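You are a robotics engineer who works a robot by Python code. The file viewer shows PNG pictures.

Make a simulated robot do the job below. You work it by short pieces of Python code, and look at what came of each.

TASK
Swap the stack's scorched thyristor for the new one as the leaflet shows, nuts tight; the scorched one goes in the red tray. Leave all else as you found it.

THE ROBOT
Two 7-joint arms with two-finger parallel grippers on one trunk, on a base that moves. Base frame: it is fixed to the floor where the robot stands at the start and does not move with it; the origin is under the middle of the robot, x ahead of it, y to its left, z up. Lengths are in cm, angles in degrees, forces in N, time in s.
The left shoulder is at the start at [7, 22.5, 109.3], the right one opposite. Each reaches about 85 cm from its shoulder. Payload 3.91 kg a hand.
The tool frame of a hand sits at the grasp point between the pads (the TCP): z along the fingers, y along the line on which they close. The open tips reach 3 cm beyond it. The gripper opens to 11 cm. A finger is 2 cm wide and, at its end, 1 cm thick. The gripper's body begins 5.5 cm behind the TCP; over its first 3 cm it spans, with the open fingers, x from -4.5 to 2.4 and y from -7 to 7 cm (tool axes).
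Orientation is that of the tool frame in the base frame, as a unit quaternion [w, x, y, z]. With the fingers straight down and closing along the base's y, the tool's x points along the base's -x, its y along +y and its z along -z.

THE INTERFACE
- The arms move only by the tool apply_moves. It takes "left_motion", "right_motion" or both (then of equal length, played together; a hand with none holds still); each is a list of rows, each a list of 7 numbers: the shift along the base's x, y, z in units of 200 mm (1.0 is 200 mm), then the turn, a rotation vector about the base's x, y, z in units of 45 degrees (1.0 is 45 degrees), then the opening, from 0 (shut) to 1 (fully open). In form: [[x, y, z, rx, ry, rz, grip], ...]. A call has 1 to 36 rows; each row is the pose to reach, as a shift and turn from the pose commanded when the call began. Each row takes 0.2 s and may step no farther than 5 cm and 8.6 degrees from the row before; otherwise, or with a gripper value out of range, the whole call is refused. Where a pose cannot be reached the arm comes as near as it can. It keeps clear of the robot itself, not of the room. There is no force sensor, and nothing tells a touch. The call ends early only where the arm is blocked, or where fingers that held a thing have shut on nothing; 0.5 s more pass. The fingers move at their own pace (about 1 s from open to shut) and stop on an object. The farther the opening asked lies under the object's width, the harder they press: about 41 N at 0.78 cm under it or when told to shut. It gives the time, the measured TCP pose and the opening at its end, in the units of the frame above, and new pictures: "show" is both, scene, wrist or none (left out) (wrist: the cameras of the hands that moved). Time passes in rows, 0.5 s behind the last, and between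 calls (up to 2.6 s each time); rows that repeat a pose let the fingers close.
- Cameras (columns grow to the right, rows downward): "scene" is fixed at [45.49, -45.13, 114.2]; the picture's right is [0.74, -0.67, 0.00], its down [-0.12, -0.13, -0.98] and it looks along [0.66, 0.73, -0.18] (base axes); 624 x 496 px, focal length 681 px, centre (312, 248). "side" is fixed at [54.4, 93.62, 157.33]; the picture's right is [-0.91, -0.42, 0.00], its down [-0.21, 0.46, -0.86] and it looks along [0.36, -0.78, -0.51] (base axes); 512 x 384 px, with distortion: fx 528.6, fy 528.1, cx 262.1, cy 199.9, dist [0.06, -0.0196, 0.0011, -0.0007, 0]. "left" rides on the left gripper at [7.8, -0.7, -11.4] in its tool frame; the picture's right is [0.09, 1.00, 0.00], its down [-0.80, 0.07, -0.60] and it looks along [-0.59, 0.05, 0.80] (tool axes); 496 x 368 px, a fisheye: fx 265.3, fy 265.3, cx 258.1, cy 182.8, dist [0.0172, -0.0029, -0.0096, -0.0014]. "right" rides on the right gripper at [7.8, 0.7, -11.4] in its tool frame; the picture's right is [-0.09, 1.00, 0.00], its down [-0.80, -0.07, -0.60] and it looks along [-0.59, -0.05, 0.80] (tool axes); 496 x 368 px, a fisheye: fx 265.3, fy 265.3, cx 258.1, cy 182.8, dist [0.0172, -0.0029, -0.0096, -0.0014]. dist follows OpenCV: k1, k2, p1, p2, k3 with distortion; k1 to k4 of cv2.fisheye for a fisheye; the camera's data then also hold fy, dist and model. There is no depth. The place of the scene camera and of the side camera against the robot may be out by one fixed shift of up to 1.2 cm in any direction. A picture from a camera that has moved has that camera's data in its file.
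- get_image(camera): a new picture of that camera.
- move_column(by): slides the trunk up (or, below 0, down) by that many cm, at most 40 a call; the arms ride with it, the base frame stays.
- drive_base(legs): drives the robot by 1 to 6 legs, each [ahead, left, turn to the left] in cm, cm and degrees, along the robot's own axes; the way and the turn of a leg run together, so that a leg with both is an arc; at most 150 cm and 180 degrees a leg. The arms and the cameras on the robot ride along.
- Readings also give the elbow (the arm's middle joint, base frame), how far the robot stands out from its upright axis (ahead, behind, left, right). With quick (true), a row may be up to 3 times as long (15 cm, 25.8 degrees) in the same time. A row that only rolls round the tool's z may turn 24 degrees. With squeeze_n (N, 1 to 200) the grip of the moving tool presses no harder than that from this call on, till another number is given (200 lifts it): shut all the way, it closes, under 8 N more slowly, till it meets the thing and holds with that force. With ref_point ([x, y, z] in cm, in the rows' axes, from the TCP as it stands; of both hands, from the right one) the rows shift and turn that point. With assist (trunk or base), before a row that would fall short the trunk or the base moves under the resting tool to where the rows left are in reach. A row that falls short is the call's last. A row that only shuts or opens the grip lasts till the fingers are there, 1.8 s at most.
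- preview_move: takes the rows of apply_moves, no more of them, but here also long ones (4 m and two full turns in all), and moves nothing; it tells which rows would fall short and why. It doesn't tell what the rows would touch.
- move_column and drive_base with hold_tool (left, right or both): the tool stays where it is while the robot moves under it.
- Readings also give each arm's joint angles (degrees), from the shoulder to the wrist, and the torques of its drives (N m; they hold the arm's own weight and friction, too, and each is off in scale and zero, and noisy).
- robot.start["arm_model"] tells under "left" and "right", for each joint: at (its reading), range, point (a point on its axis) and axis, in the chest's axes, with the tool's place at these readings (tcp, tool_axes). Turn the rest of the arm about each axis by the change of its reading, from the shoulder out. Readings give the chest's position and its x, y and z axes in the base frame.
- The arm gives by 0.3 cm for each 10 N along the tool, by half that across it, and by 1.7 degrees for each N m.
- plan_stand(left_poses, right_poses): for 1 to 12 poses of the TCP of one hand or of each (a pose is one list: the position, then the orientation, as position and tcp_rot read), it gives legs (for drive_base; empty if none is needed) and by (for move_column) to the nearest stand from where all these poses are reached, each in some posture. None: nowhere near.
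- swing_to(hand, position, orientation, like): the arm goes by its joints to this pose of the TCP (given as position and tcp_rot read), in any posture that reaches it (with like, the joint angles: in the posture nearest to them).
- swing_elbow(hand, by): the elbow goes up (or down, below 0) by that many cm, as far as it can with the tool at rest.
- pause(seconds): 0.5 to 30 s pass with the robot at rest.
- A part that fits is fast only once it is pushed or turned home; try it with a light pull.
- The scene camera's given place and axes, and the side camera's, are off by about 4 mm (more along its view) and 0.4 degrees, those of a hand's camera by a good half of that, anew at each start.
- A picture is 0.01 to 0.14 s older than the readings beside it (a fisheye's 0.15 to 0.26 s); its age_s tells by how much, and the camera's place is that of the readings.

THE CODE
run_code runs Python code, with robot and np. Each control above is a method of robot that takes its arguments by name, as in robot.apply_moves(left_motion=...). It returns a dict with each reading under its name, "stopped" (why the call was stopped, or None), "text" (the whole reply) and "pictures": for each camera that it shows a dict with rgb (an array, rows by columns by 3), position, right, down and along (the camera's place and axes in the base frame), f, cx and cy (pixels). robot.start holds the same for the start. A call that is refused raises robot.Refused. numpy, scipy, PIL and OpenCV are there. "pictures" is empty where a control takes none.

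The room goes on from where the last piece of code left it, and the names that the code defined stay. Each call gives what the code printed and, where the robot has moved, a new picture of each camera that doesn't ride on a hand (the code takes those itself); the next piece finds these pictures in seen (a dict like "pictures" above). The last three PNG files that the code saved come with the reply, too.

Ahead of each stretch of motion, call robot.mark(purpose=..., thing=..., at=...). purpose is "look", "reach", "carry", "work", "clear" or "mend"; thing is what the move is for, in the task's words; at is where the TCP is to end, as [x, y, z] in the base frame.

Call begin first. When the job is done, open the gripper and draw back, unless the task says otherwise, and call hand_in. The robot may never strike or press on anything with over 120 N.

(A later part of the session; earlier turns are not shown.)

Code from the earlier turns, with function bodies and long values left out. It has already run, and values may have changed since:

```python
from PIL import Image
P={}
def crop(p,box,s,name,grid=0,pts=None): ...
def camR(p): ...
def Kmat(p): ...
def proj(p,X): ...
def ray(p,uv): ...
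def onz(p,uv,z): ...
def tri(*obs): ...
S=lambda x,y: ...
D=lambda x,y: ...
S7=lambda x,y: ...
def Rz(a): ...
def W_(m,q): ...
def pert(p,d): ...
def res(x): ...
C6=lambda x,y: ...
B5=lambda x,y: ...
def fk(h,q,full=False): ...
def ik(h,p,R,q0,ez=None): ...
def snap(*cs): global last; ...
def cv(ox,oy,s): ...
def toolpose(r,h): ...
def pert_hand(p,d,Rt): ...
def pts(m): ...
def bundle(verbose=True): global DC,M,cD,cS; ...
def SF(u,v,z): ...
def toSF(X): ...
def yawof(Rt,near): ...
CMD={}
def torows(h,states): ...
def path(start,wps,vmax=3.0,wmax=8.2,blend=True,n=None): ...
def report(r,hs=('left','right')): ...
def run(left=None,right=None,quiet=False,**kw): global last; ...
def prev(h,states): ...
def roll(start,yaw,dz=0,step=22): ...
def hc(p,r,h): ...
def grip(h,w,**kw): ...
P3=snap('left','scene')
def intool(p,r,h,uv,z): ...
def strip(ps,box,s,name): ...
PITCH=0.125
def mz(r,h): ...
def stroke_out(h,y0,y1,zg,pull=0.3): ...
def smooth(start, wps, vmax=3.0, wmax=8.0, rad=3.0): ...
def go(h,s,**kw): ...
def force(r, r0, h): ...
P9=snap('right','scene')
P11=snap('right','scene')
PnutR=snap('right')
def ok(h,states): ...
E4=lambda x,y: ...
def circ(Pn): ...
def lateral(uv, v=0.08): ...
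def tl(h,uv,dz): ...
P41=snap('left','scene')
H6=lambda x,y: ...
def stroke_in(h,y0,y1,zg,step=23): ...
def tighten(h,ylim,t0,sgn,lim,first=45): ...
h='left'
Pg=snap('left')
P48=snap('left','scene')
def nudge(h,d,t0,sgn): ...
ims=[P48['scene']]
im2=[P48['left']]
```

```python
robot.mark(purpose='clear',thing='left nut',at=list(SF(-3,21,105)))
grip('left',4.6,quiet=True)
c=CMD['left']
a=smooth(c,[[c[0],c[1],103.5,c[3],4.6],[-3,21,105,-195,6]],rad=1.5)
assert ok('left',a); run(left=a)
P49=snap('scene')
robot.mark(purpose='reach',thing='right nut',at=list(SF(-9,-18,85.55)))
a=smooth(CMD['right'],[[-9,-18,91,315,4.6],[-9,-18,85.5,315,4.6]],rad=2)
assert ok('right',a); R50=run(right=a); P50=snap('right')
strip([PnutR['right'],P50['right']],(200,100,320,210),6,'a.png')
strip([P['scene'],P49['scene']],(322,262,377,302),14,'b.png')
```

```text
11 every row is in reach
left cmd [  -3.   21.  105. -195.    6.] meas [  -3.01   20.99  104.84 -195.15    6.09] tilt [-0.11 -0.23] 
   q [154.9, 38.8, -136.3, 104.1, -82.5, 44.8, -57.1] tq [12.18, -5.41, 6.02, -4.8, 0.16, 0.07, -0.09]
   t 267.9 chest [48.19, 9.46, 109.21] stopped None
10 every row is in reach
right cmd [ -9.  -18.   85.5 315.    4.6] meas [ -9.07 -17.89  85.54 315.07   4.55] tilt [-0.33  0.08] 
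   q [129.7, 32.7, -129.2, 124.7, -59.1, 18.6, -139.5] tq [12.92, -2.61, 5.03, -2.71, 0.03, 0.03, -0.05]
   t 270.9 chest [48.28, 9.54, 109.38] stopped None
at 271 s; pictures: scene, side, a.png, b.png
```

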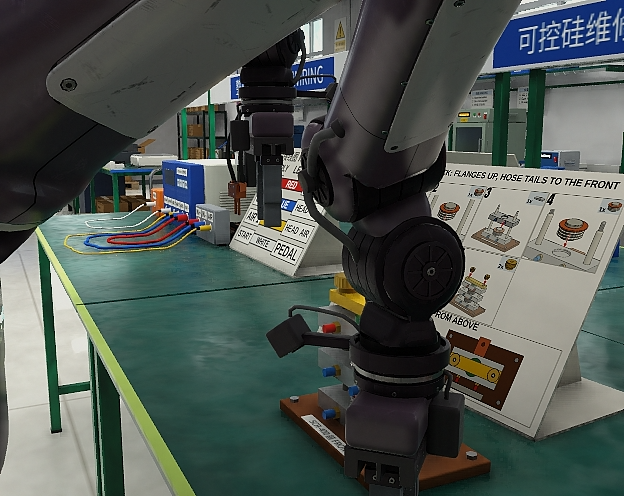

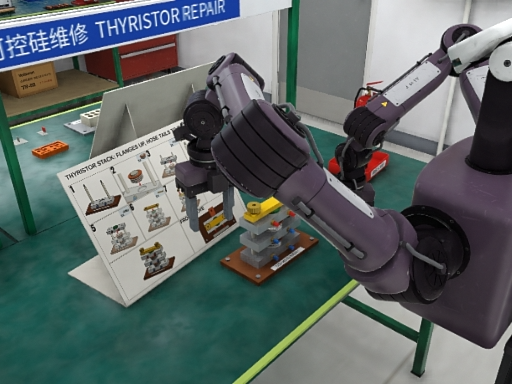

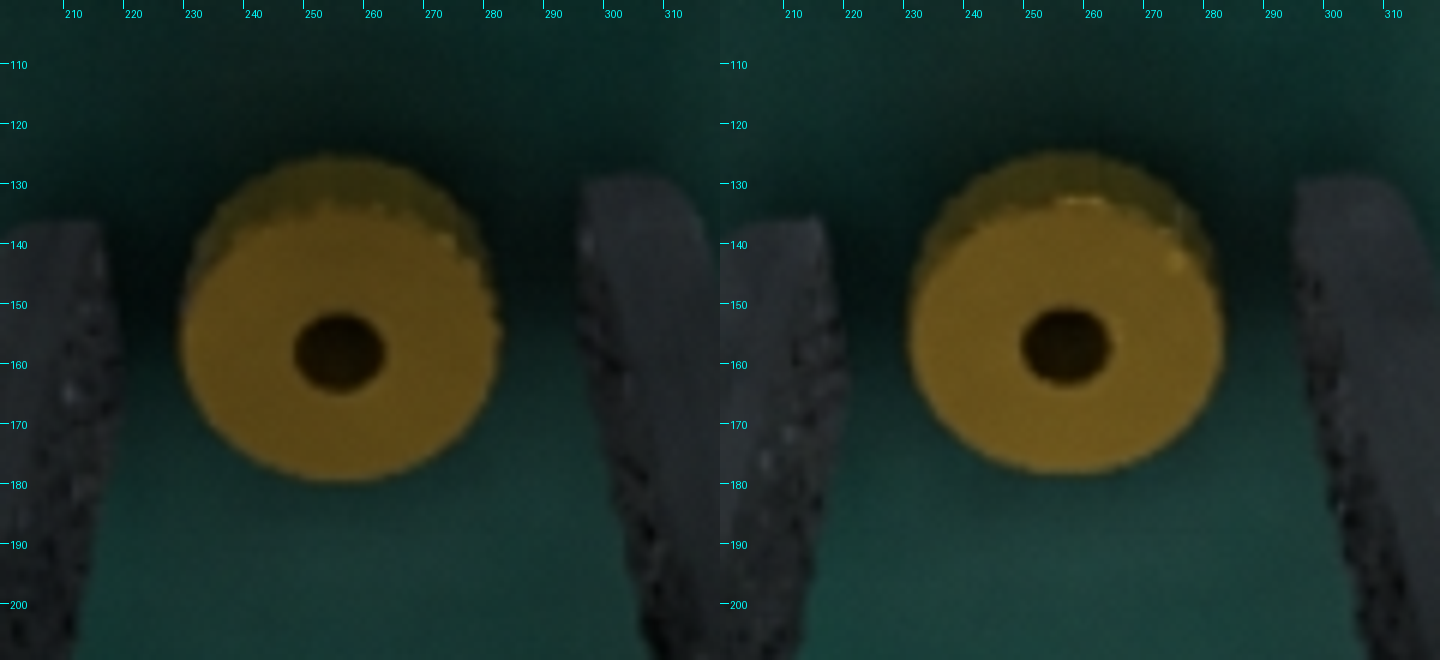

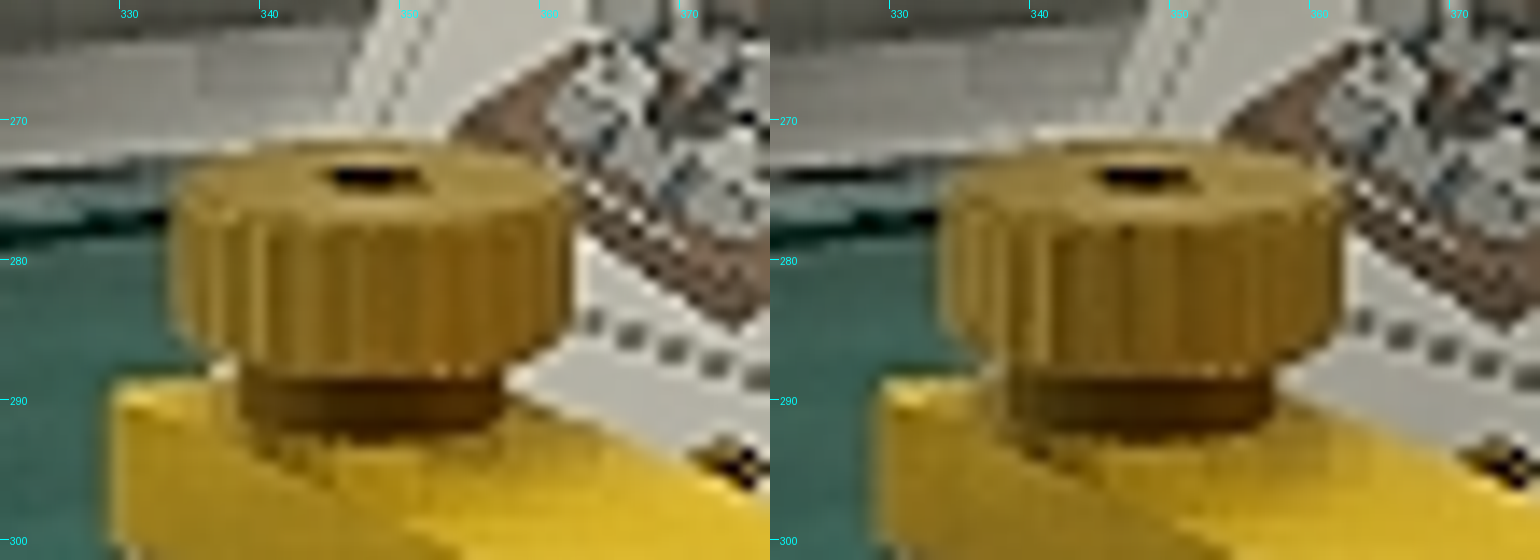

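```python
R51=grip('right',0,squeeze_n=60)
robot.mark(purpose='carry',thing='right nut',at=list(SF(0,-5.7,100.2)))
a=smooth(CMD['right'],[[-9,-18,96,315,0],[-5,-12.5,103.5,325,0],[-0.05,-5.73,103.5,336,0],[-0.05,-5.73,101.8,338,0]],rad=2.5)
assert ok('right',a); R52=run(right=a); P52=snap('right','scene')
strip([P11['right'],P52['right']],(190,80,320,210),6,'a.png')
strip([P11['scene'],P52['scene']],(375,265,445,335),10,'b.png')
```

```text
right cmd [ -9.  -18.   85.5 315.    0. ] meas [ -9.04 -17.9   85.55 315.07   2.83] tilt [-0.14 -0.08] 
   q [129.7, 32.6, -129.1, 124.8, -59.2, 18.3, -139.3] tq [12.61, -1.76, 4.46, -1.71, 0.12, 0.04, -0.08]
   t 272.1 chest [48.28, 9.54, 109.38] stopped None
12 every row is in reach
right cmd [ -0.05  -5.73 101.8  338.     0.  ] meas [ -0.11  -5.64 101.91 338.22   2.83] tilt [-0.34  0.02] 
   q [140.4, 6.0, -122.1, 89.1, -66.0, 50.5, -168.8] tq [15.37, 2.13, 3.48, -6.24, -0.02, 0.05, -0.13]
   t 275.0 chest [48.23, 9.54, 109.27] stopped None
at 275 s; pictures: scene, side, a.png, b.png
```

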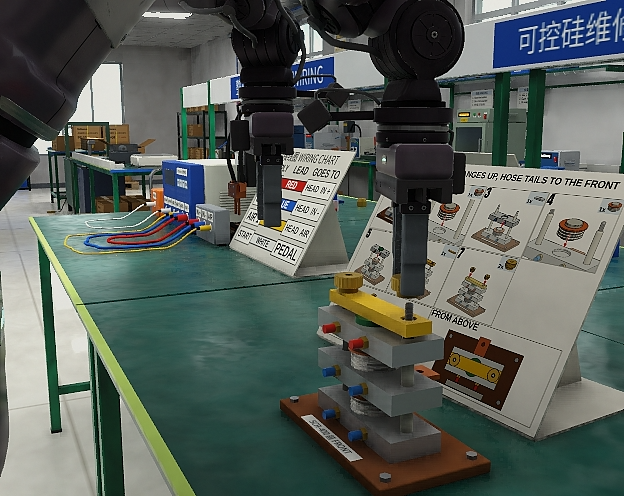

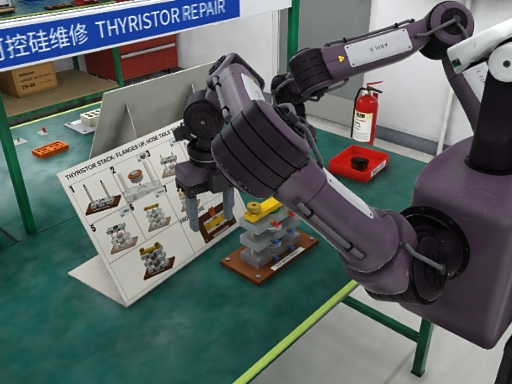

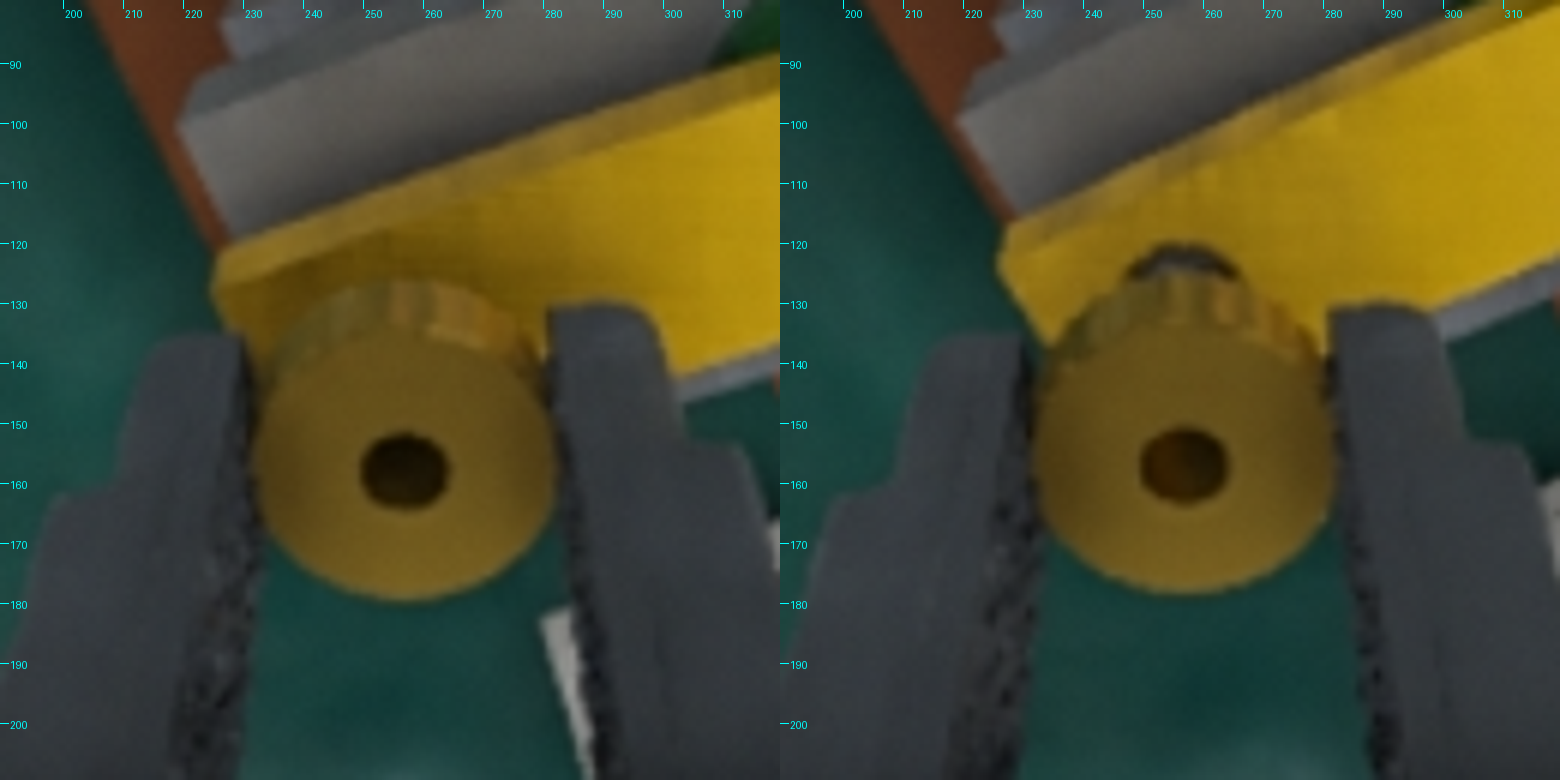

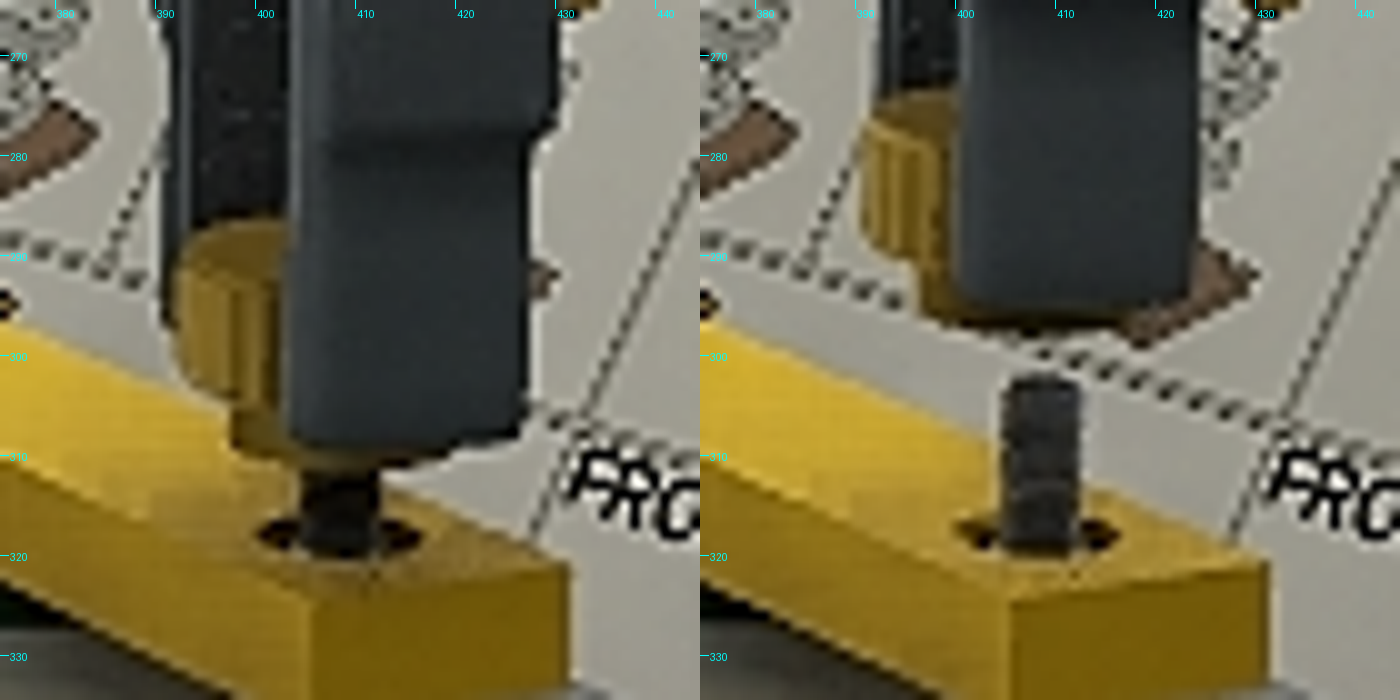

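```python
n=tl('right',H6(1185,466),1.7); hb=tl('right',H6(1183,241),101.87-96.26); print(n,hb,'stud about',hb[0]-0.76-n[0],hb[1]-n[1])
tg=[-0.05+0.14,-5.73-0.06]
R53=run(right=[np.array([*tg,z,338,0]) for z in(101.7,101.45,101.15,100.85)]); F=force(R53,R52,'right'); print(F)
if F[2]<6:
    R54=run(right=[np.array([*tg,z,338,0]) for z in(100.55,100.3,100.1)]); print(force(R54,R52,'right'))
P54=snap('right','scene')
strip([P52['right'],P54['right']],(190,80,320,210),6,'a.png')
strip([P11['scene'],P54['scene']],(375,265,445,335),10,'b.png')
```

```text
[-0.1   0.02  1.7 ] [0.54 0.06 5.61] stud about -0.11695767071511853 0.03426780263903584
right cmd [  0.09  -5.79 100.85 338.     0.  ] meas [  0.09  -5.61 101.09 338.12   2.83] tilt [-0.35 -0.1 ] 
   q [139.4, 6.1, -122.4, 89.2, -65.4, 49.6, -168.5] tq [13.76, 1.52, 3.0, -5.79, 0.31, -0.34, -0.06]
   t 275.9 chest [48.22, 9.58, 109.28] stopped None
[-2.13 -1.4   4.33]
right cmd [  0.09  -5.79 100.1  338.     0.  ] meas [  0.11  -5.66 100.36 338.33   2.84] tilt [-0.46  0.02] 
   q [138.6, 6.3, -122.4, 89.9, -64.9, 48.5, -168.0] tq [12.91, 1.97, 2.93, -4.89, 0.32, -0.47, -0.05]
   t 276.7 chest [48.08, 9.67, 109.23] stopped None
[-2.19 -1.45  6.45]
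at 277 s; pictures: scene, side, a.png, b.png
```

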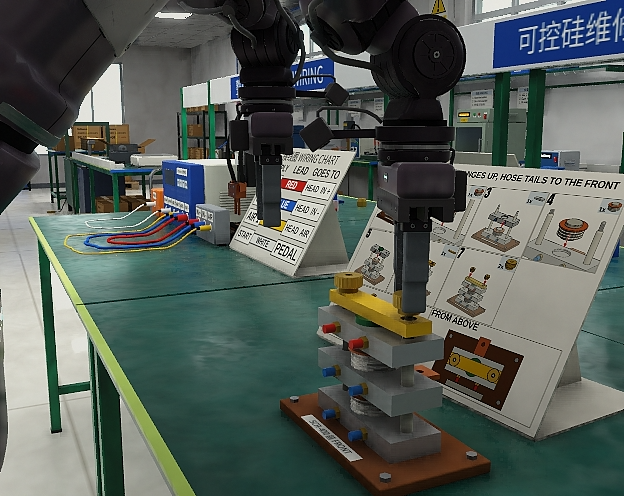

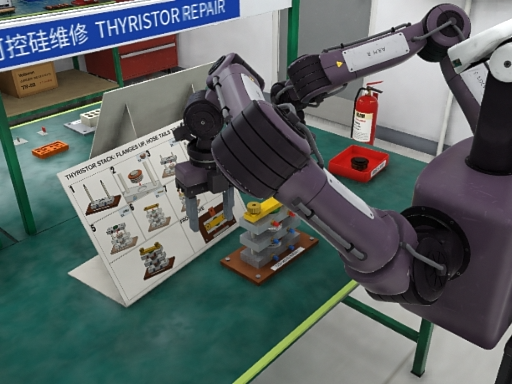

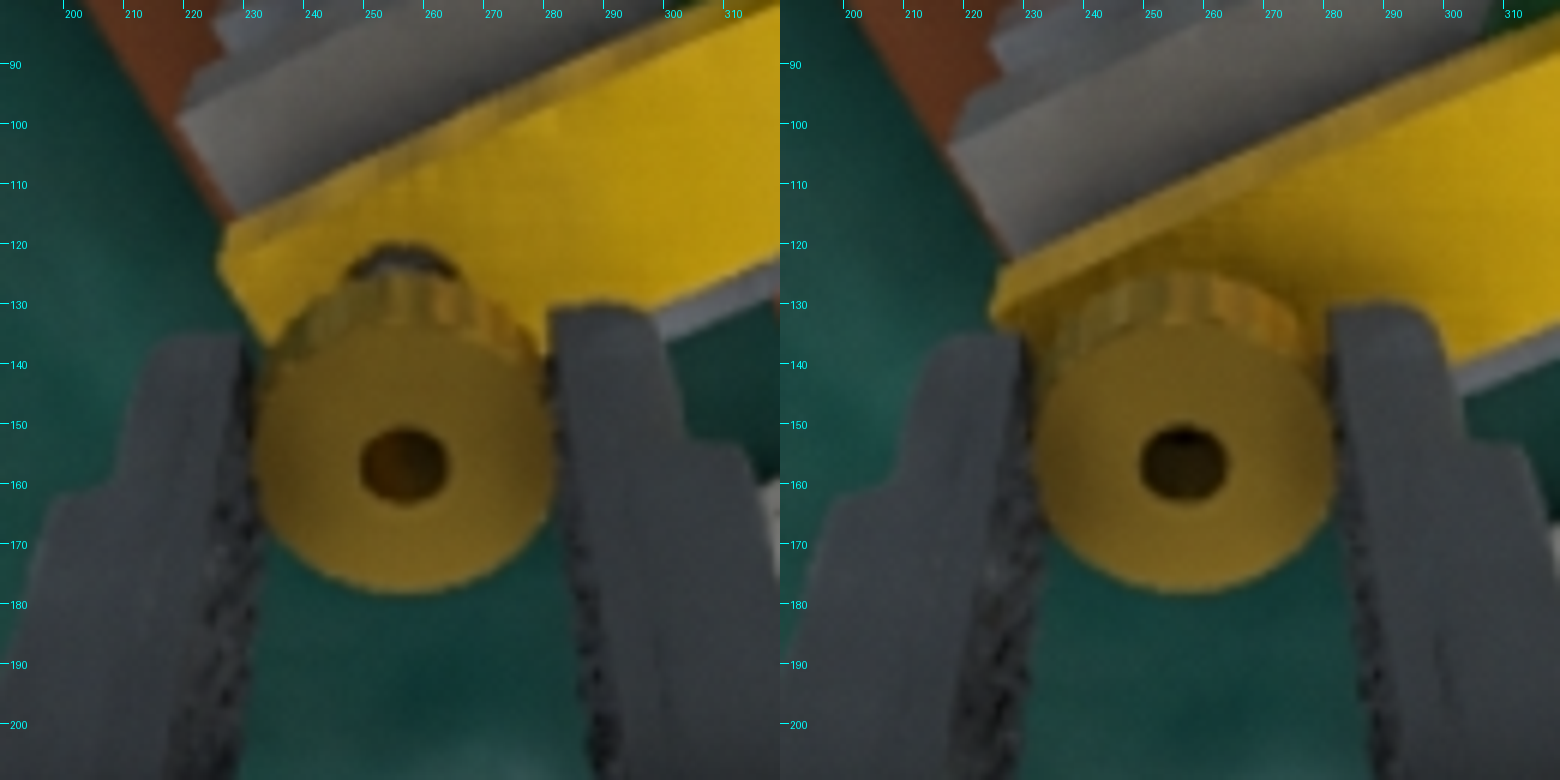

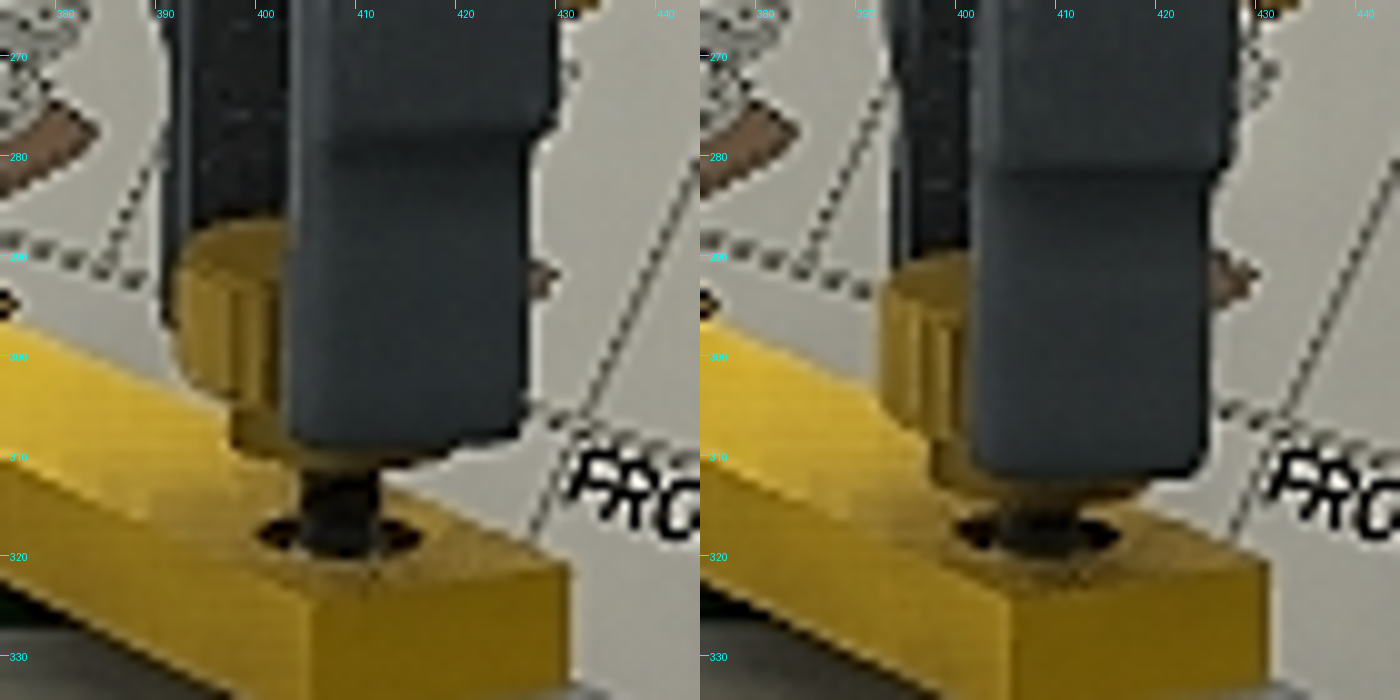

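```python
robot.mark(purpose='work',thing='right nut',at=list(SF(0,-5.7,99.75)))
R55=run(right=path(CMD['right'],[[0.0,-5.75,99.98,8,0]],wmax=20))
Pq=snap('scene')
s=CMD['right'].copy(); s[2]+=0.45
R56=run(right=[s]); print(force(R56,R55,'right'))
P56=snap('right','scene')
strip([P9['scene'],Pq['scene'],P56['scene']],(380,275,440,335),9,'b.png')
```

```text
right cmd [ 0.   -5.75 99.98  8.    0.  ] meas [ -0.06  -5.62 100.17   7.47   2.83] tilt [ 0.05 -0.22] 
   q [134.5, 7.8, -116.9, 88.5, -72.4, 44.2, 159.2] tq [13.3, 0.96, 4.24, -4.77, 0.71, -0.28, -0.04]
   t 281.0 chest [48.19, 9.44, 109.1] stopped None
right cmd [  0.    -5.75 100.43   8.     0.  ] meas [ -0.06  -5.62 100.17   7.58   2.83] tilt [-0.06 -0.25] 
   q [134.6, 8.0, -116.7, 88.7, -72.5, 44.2, 159.3] tq [17.44, 2.63, 5.57, -6.07, 0.36, -0.34, -0.06]
   t 281.4 chest [48.29, 9.53, 109.2] stopped None
[ 0.58  1.71 -8.93]
at 281 s; pictures: scene, side, b.png
```

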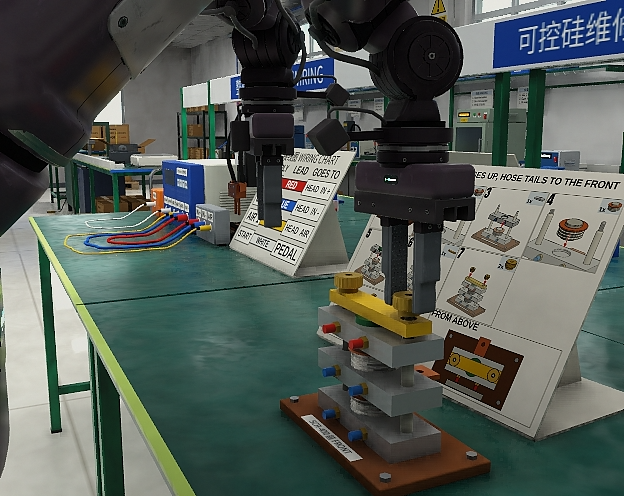

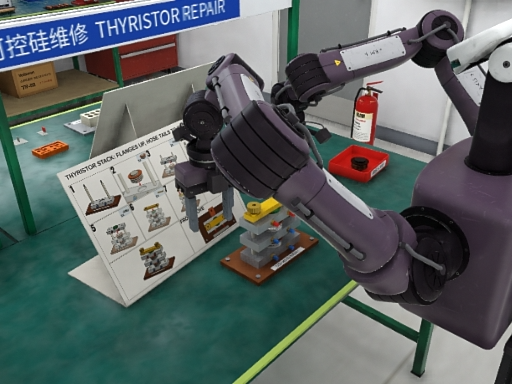

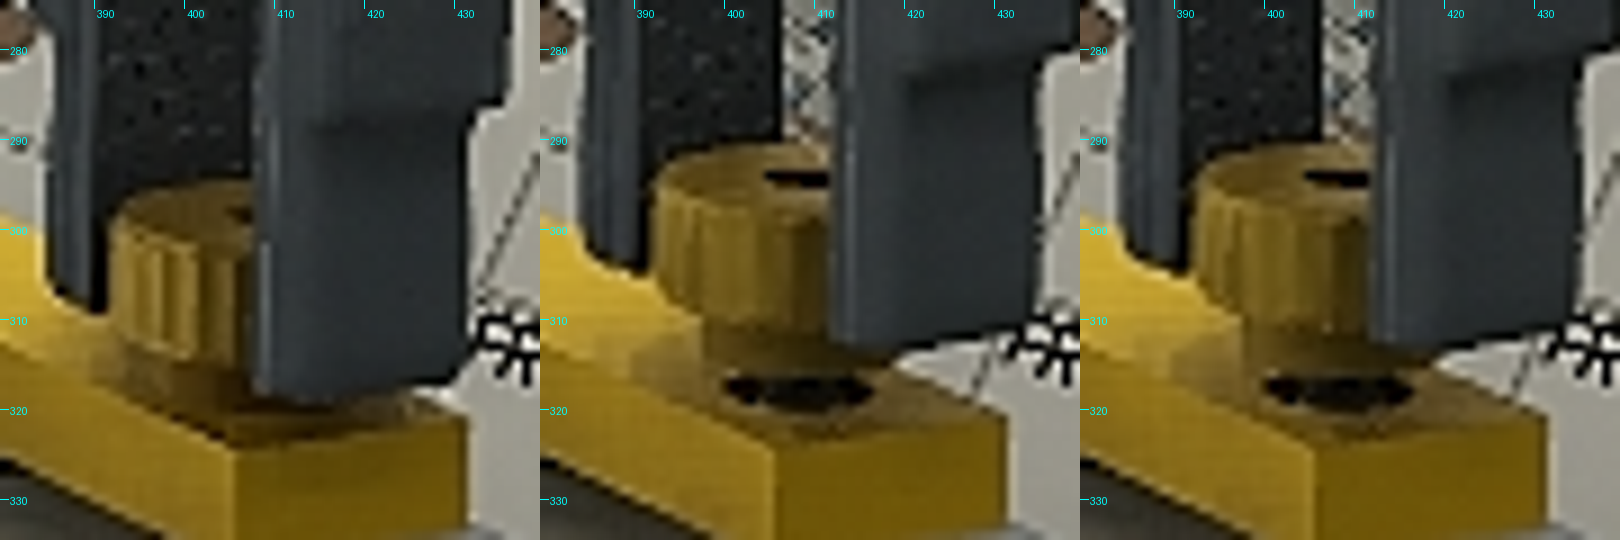

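```python
ims=[P9['scene']]
for k in range(3):
    t=stroke_in('right',340,8,100.1-0.115*k); ims.append(snap('scene')['scene'])
    if abs(t)>0.2: break
strip(ims,(383,280,433,330),8,'b.png')
```

```text
grip [ 0.04 -5.72 99.98] 2.81 t7 -0.07 F [ 4.8  -1.05 -0.73]
right cmd [ 0.   -5.75 99.95  8.    0.  ] meas [ 0.04 -5.74 99.99  7.7   2.81] tilt [-0.2  -0.16] 
   q [133.0, 8.8, -115.1, 88.8, -74.0, 42.5, 158.6] tq [14.68, 1.62, 4.05, -4.15, -0.17, 0.31, -0.13]
   t 291.5 chest [48.26, 9.54, 109.29] stopped None
grip [ -0.04  -5.62 100.03] 2.81 t7 -0.1 F [ 4.97  0.01 -0.88]
right cmd [ 0.   -5.75 99.84  8.    0.  ] meas [-0.02 -5.72 99.88  7.93  2.81] tilt [0.09 0.14] 
   q [132.8, 9.0, -115.0, 88.9, -74.0, 42.2, 158.7] tq [13.87, 1.57, 3.97, -3.92, -0.44, 0.34, -0.04]
   t 301.0 chest [48.28, 9.55, 109.3] stopped None
grip [ 0.05 -5.57 99.89] 2.8 t7 -0.11 F [ 5.55 -0.19 -1.3 ]
right cmd [ 0.   -5.75 99.72  8.    0.  ] meas [ 0.03 -5.62 99.64  8.04  2.8 ] tilt [0. 0.] 
   q [132.4, 9.1, -114.6, 88.9, -74.4, 41.8, 158.5] tq [13.92, 1.62, 4.18, -4.0, -0.44, 0.32, -0.03]
   t 310.6 chest [48.28, 9.55, 109.25] stopped None
at 311 s; pictures: scene, side, b.png
```

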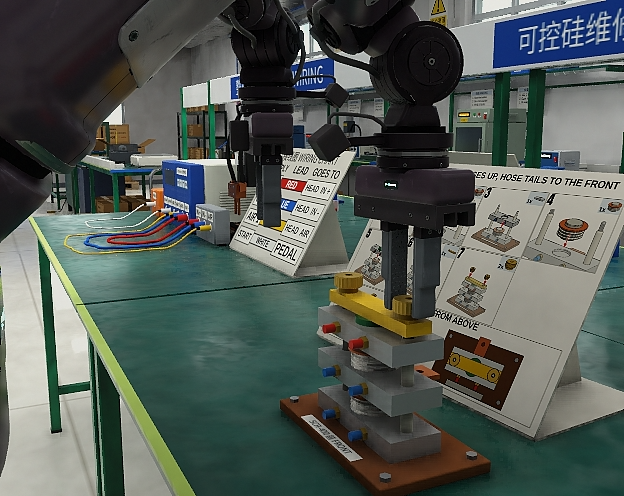

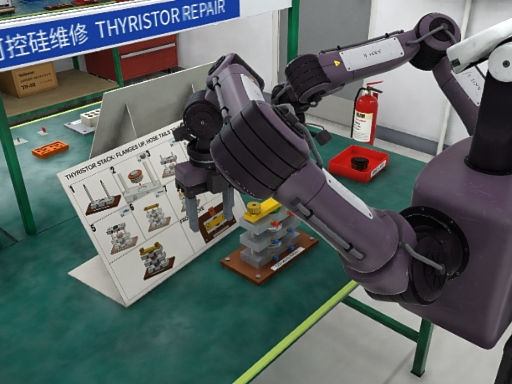

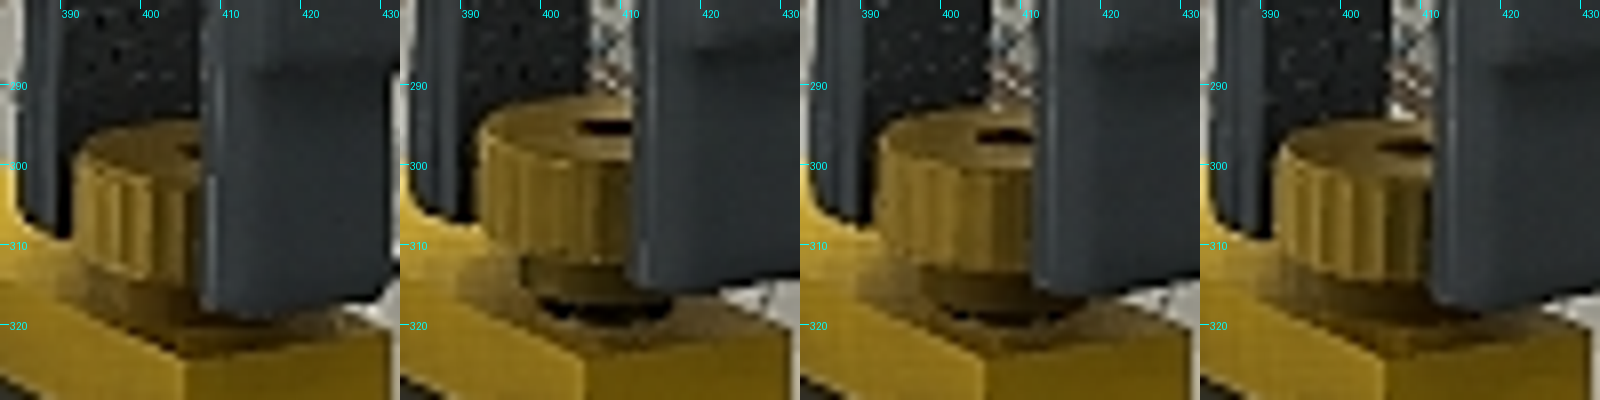

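```python
h='right'
grip(h,4.2,quiet=True); run(right=roll(CMD[h],200,dz=99.72-CMD[h][2],step=23),quiet=True); r=grip(h,0,squeeze_n=60)
r=run(right=roll(CMD[h],102,dz=-0.04,step=20))
ims=[snap('scene')['scene']]; ts=[]
for k in range(6):
    t=nudge(h,8,-0.09,1); ts.append(t); ims.append(snap('scene')['scene'])
    if t>0.9: break
strip(ims,(390,290,427,327),7,'b.png')
for p in ims: print(p['rgb'][304:313,398:422,0].mean(0).round().astype(int))
```

```text
right cmd [  0.    -5.75  99.72 200.     0.  ] meas [  0.07  -5.73  99.68 200.08   2.77] tilt [-0.04 -0.25] 
   q [145.5, 3.1, -131.7, 94.0, -48.7, 52.6, -20.4] tq [14.7, 3.07, 3.0, -5.8, 0.04, 0.38, -0.11]
   t 314.9 chest [48.28, 9.53, 109.26] stopped None
right cmd [  0.    -5.75  99.68 102.     0.  ] meas [  0.09  -5.7   99.65 101.98   2.76] tilt [ 0.18 -0.37] 
   q [134.5, 8.1, -117.5, 89.8, -70.8, 43.7, 66.1] tq [15.82, 2.44, 4.63, -4.34, -0.41, 0.27, 0.11]
   t 316.7 chest [48.39, 9.6, 109.31] stopped None
94.0 meas 94.3 torque 0.29 w 2.76
86.0 meas 86.7 torque 0.38 w 2.73
78.0 meas 78.8 torque 0.55 w 2.77
70.0 meas 70.9 torque 0.49 w 2.79
62.0 meas 62.4 torque 0.26 w 2.79
54.0 meas 54.2 torque 0.19 w 2.77
[43 45 46 45 43 48 42 44 47 55 61 56 59 79 87 76 77 85 94 81 79 83 83 94]
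[42 39 47 36 41 45 55 50 59 73 72 78 79 77 78 79 80 83 89 79 78 86 88 75]
[41 41 45 33 46 47 50 65 72 86 89 76 74 79 87 80 75 77 82 83 80 78 79 90]
[34 55 61 65 56 73 77 74 72 76 88 85 85 84 84 78 79 79 79 76 73 75 77 72]
[37 71 80 78 70 86 88 87 84 89 90 89 89 90 85 77 78 80 77 72 71 72 67 63]
[51 76 86 79 68 90 95 90 79 86 84 80 86 89 81 81 86 87 81 70 81 88 62 56]
[ 71  99 104 104  85  97  98  97 100  96  82  86  95  98  82  80  85  91  81  65  75  82  54  52]
at 320 s; pictures: scene, side, b.png
```

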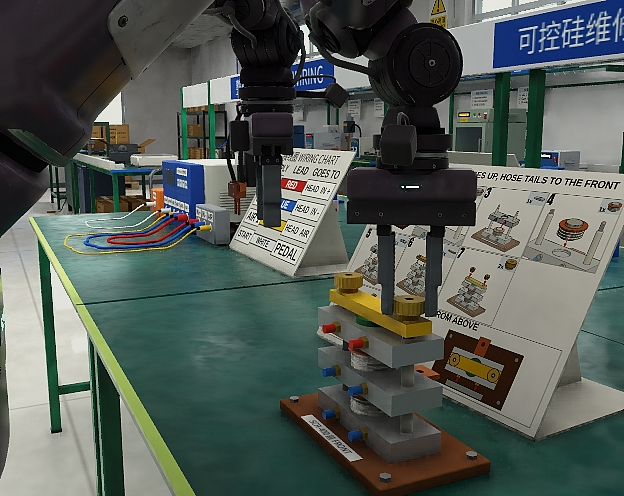

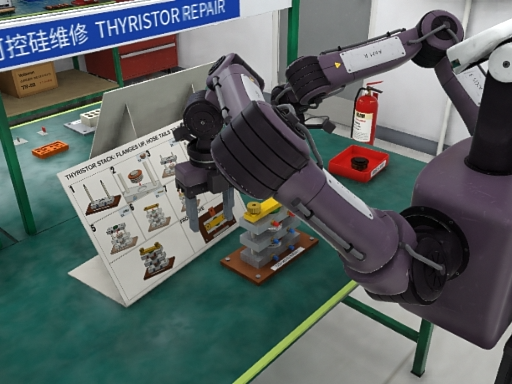

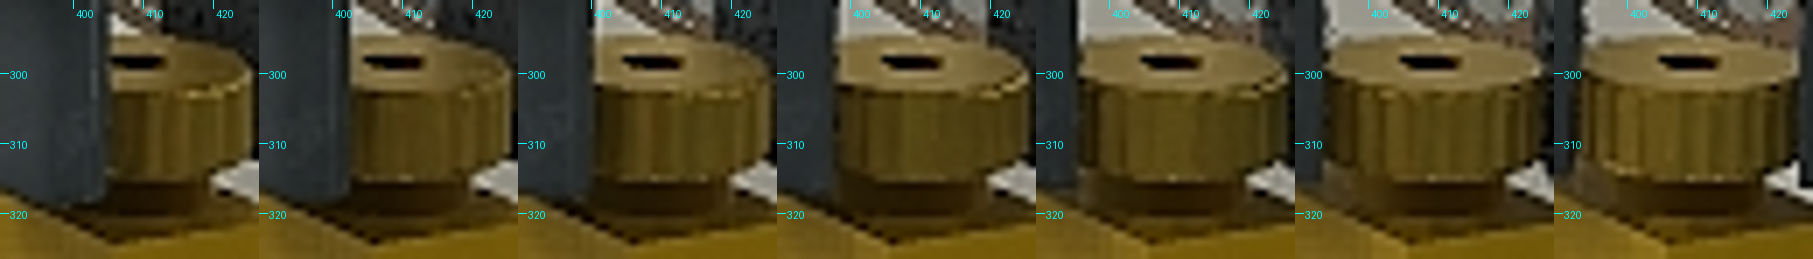

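```python
robot.mark(purpose='clear',thing='right nut',at=list(SF(-7,-21,107)))
grip('right',4.6,quiet=True)
c=CMD['right']
a=smooth(c,[[c[0],c[1],103.8,c[3],4.6],[-7,-21,107,20,11]],rad=1.5)
b=path(CMD['left'],[[-6,20,105,-195,11]],n=len(a))
assert ok('right',a) and ok('left',b)
run(right=a,left=b)
PF=snap('scene','side','left','right')
strip([P['scene'],PF['scene']],(300,260,460,470),5,'a.png')
strip([P['side'],PF['side']],(185,130,400,300),4,'b.png')
Image.fromarray(np.hstack([PF['left']['rgb'],PF['right']['rgb']])).resize((1984,736),Image.BICUBIC).save('c.png')
```

```text
9 every row is in reach
9 every row is in reach
left cmd [  -6.   20.  105. -195.   11.] meas [  -6.11   20.02  105.01 -195.15   11.  ] tilt [-0.11 -0.12] 
   q [157.7, 41.9, -133.8, 111.3, -83.4, 45.1, -52.3] tq [11.62, -4.82, 5.93, -4.83, 0.07, 0.11, -0.11]
right cmd [ -7. -21. 107.  20.  11.] meas [ -7.   -20.86 106.98  20.08  10.98] tilt [0. 0.] 
   q [156.2, 32.7, -125.8, 110.9, -78.8, 51.0, 135.3] tq [11.29, -2.95, 3.84, -5.52, 0.0, -0.1, -0.13]
   t 323.6 chest [48.18, 9.52, 109.3] stopped None
at 324 s; pictures: scene, side, a.png, b.png, c.png
```

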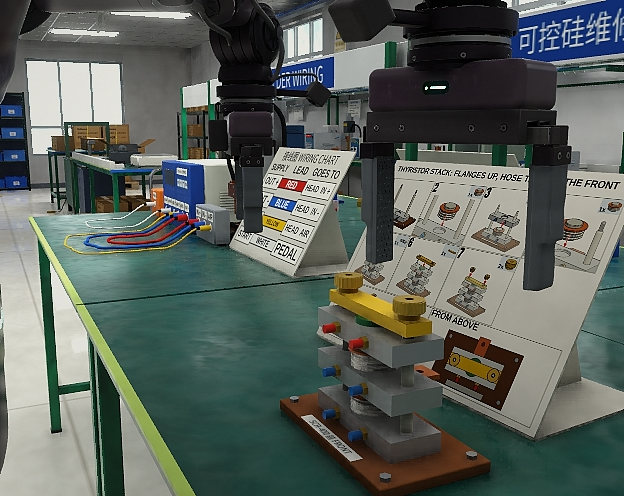

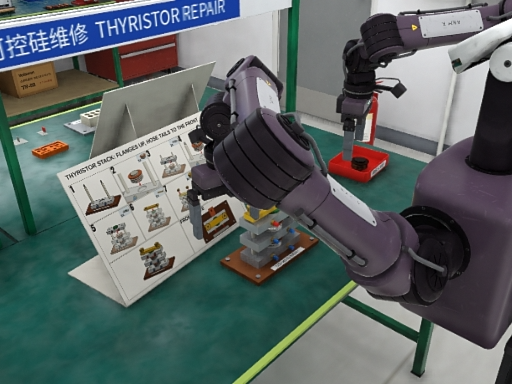

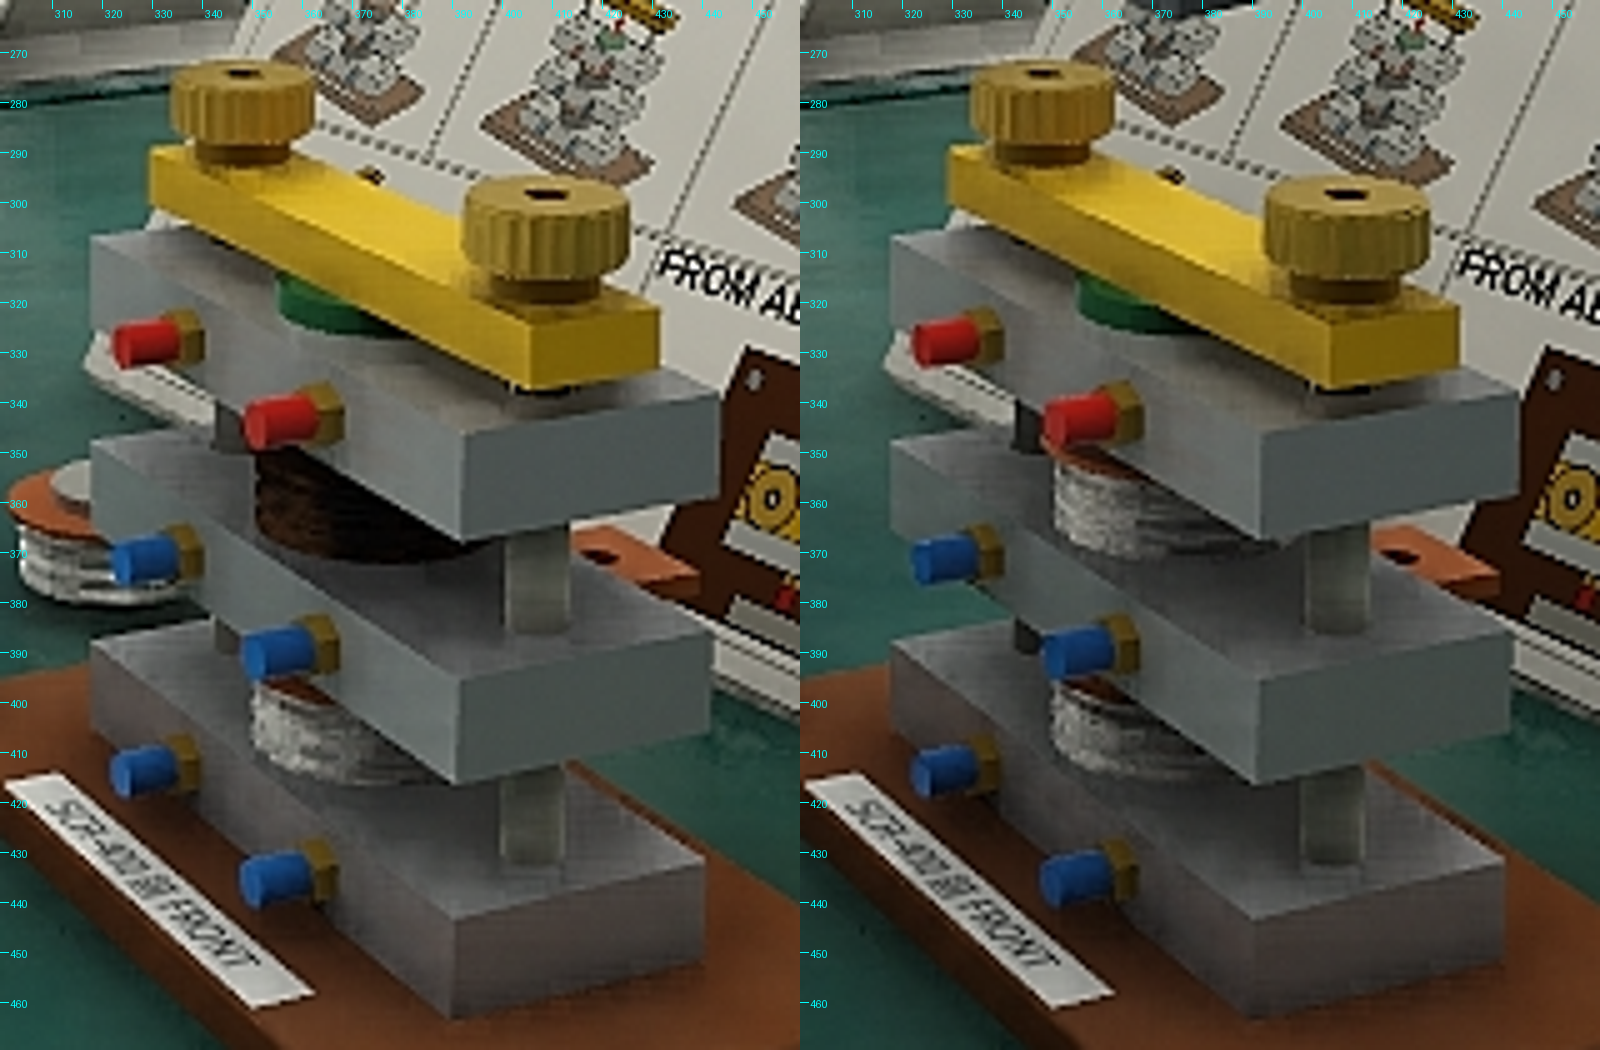

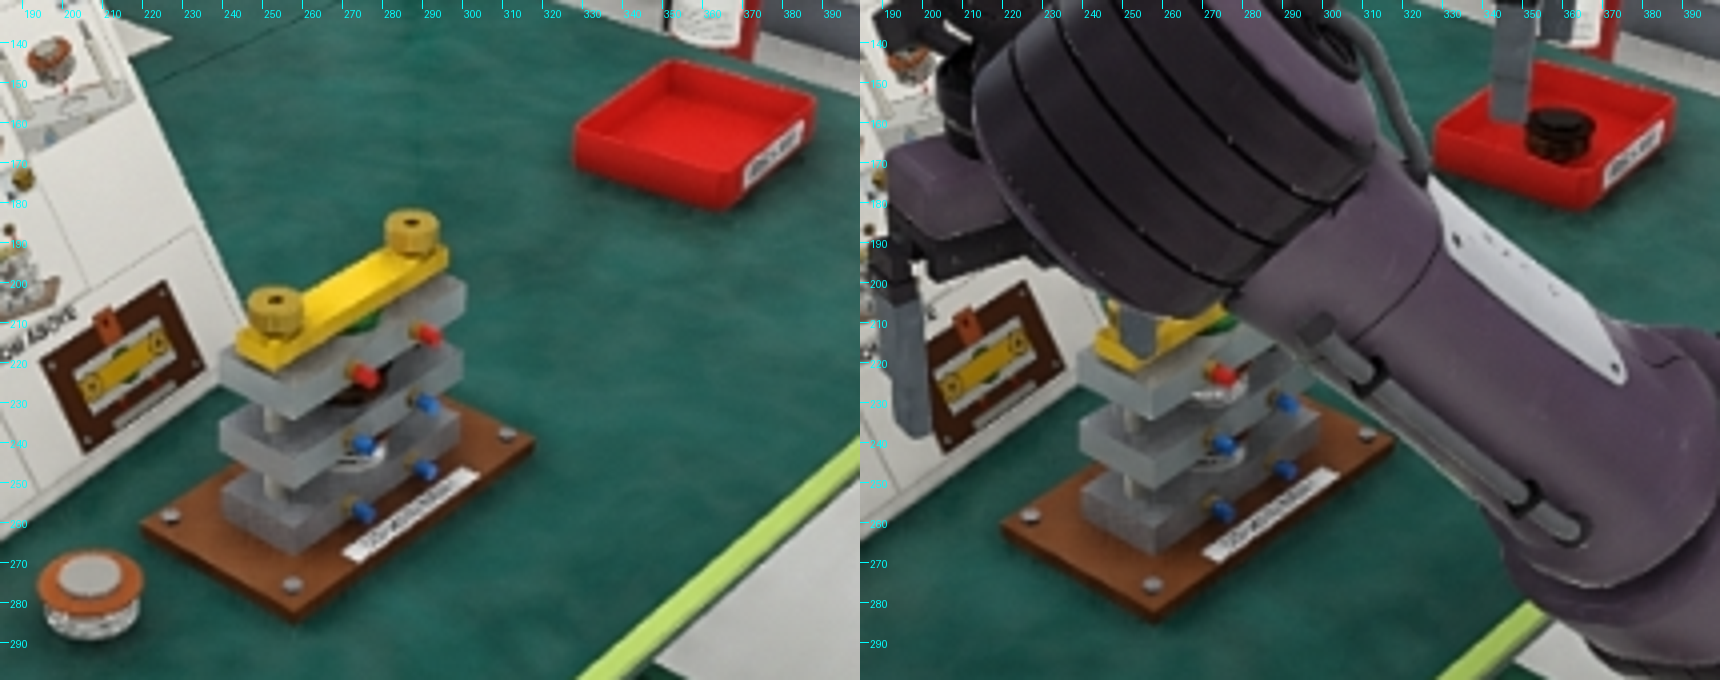

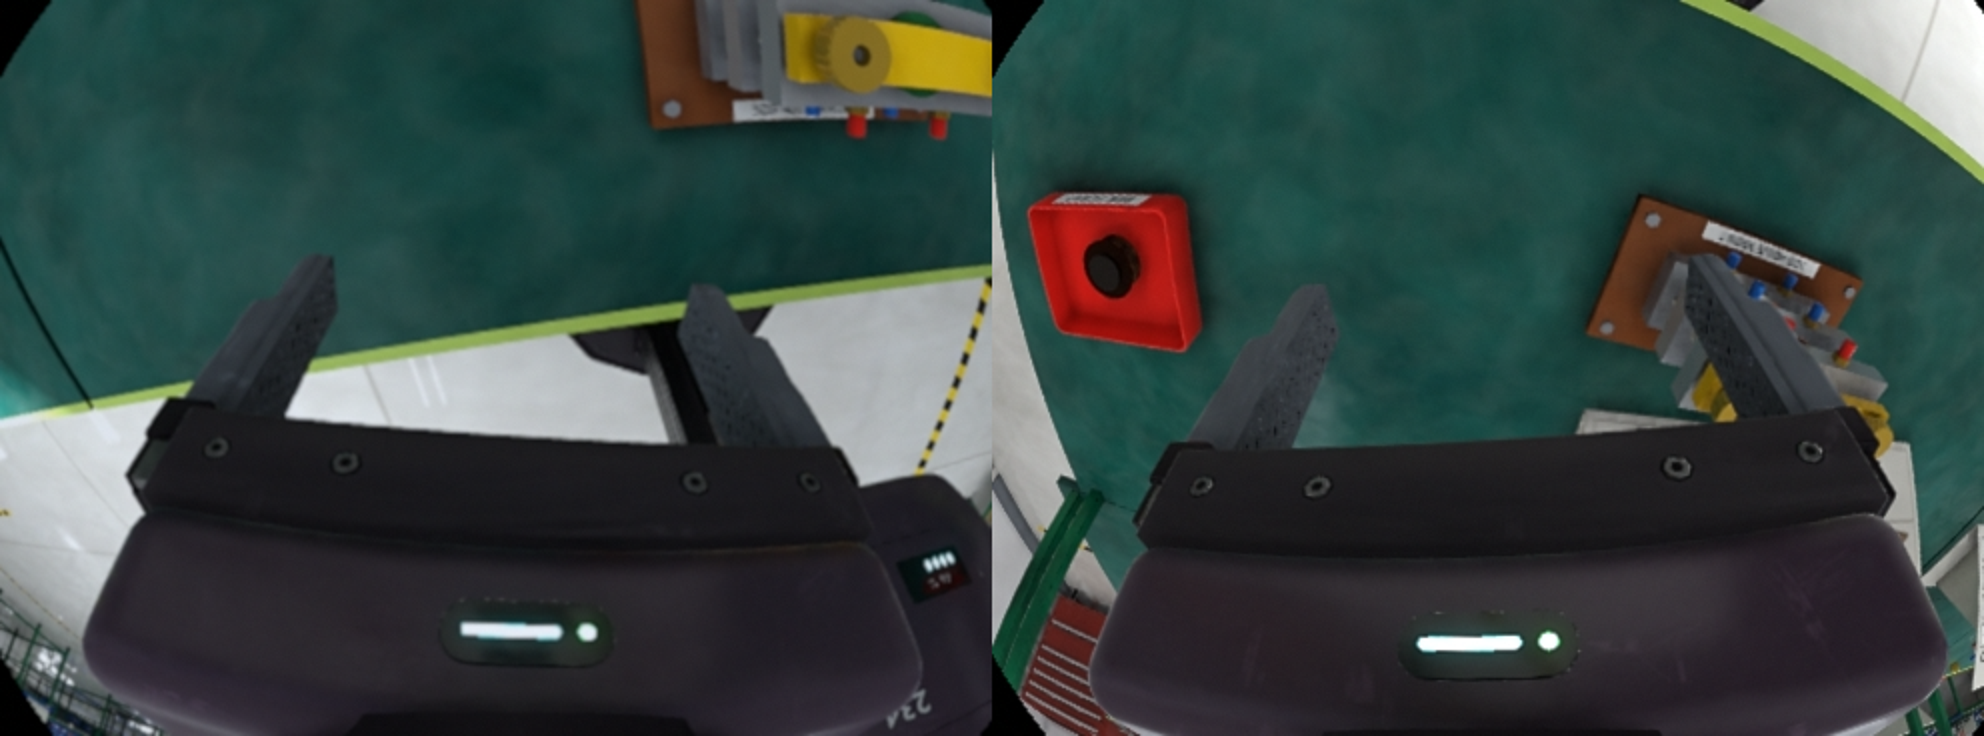

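Request:
hand_in()

```text
Handed in.
```

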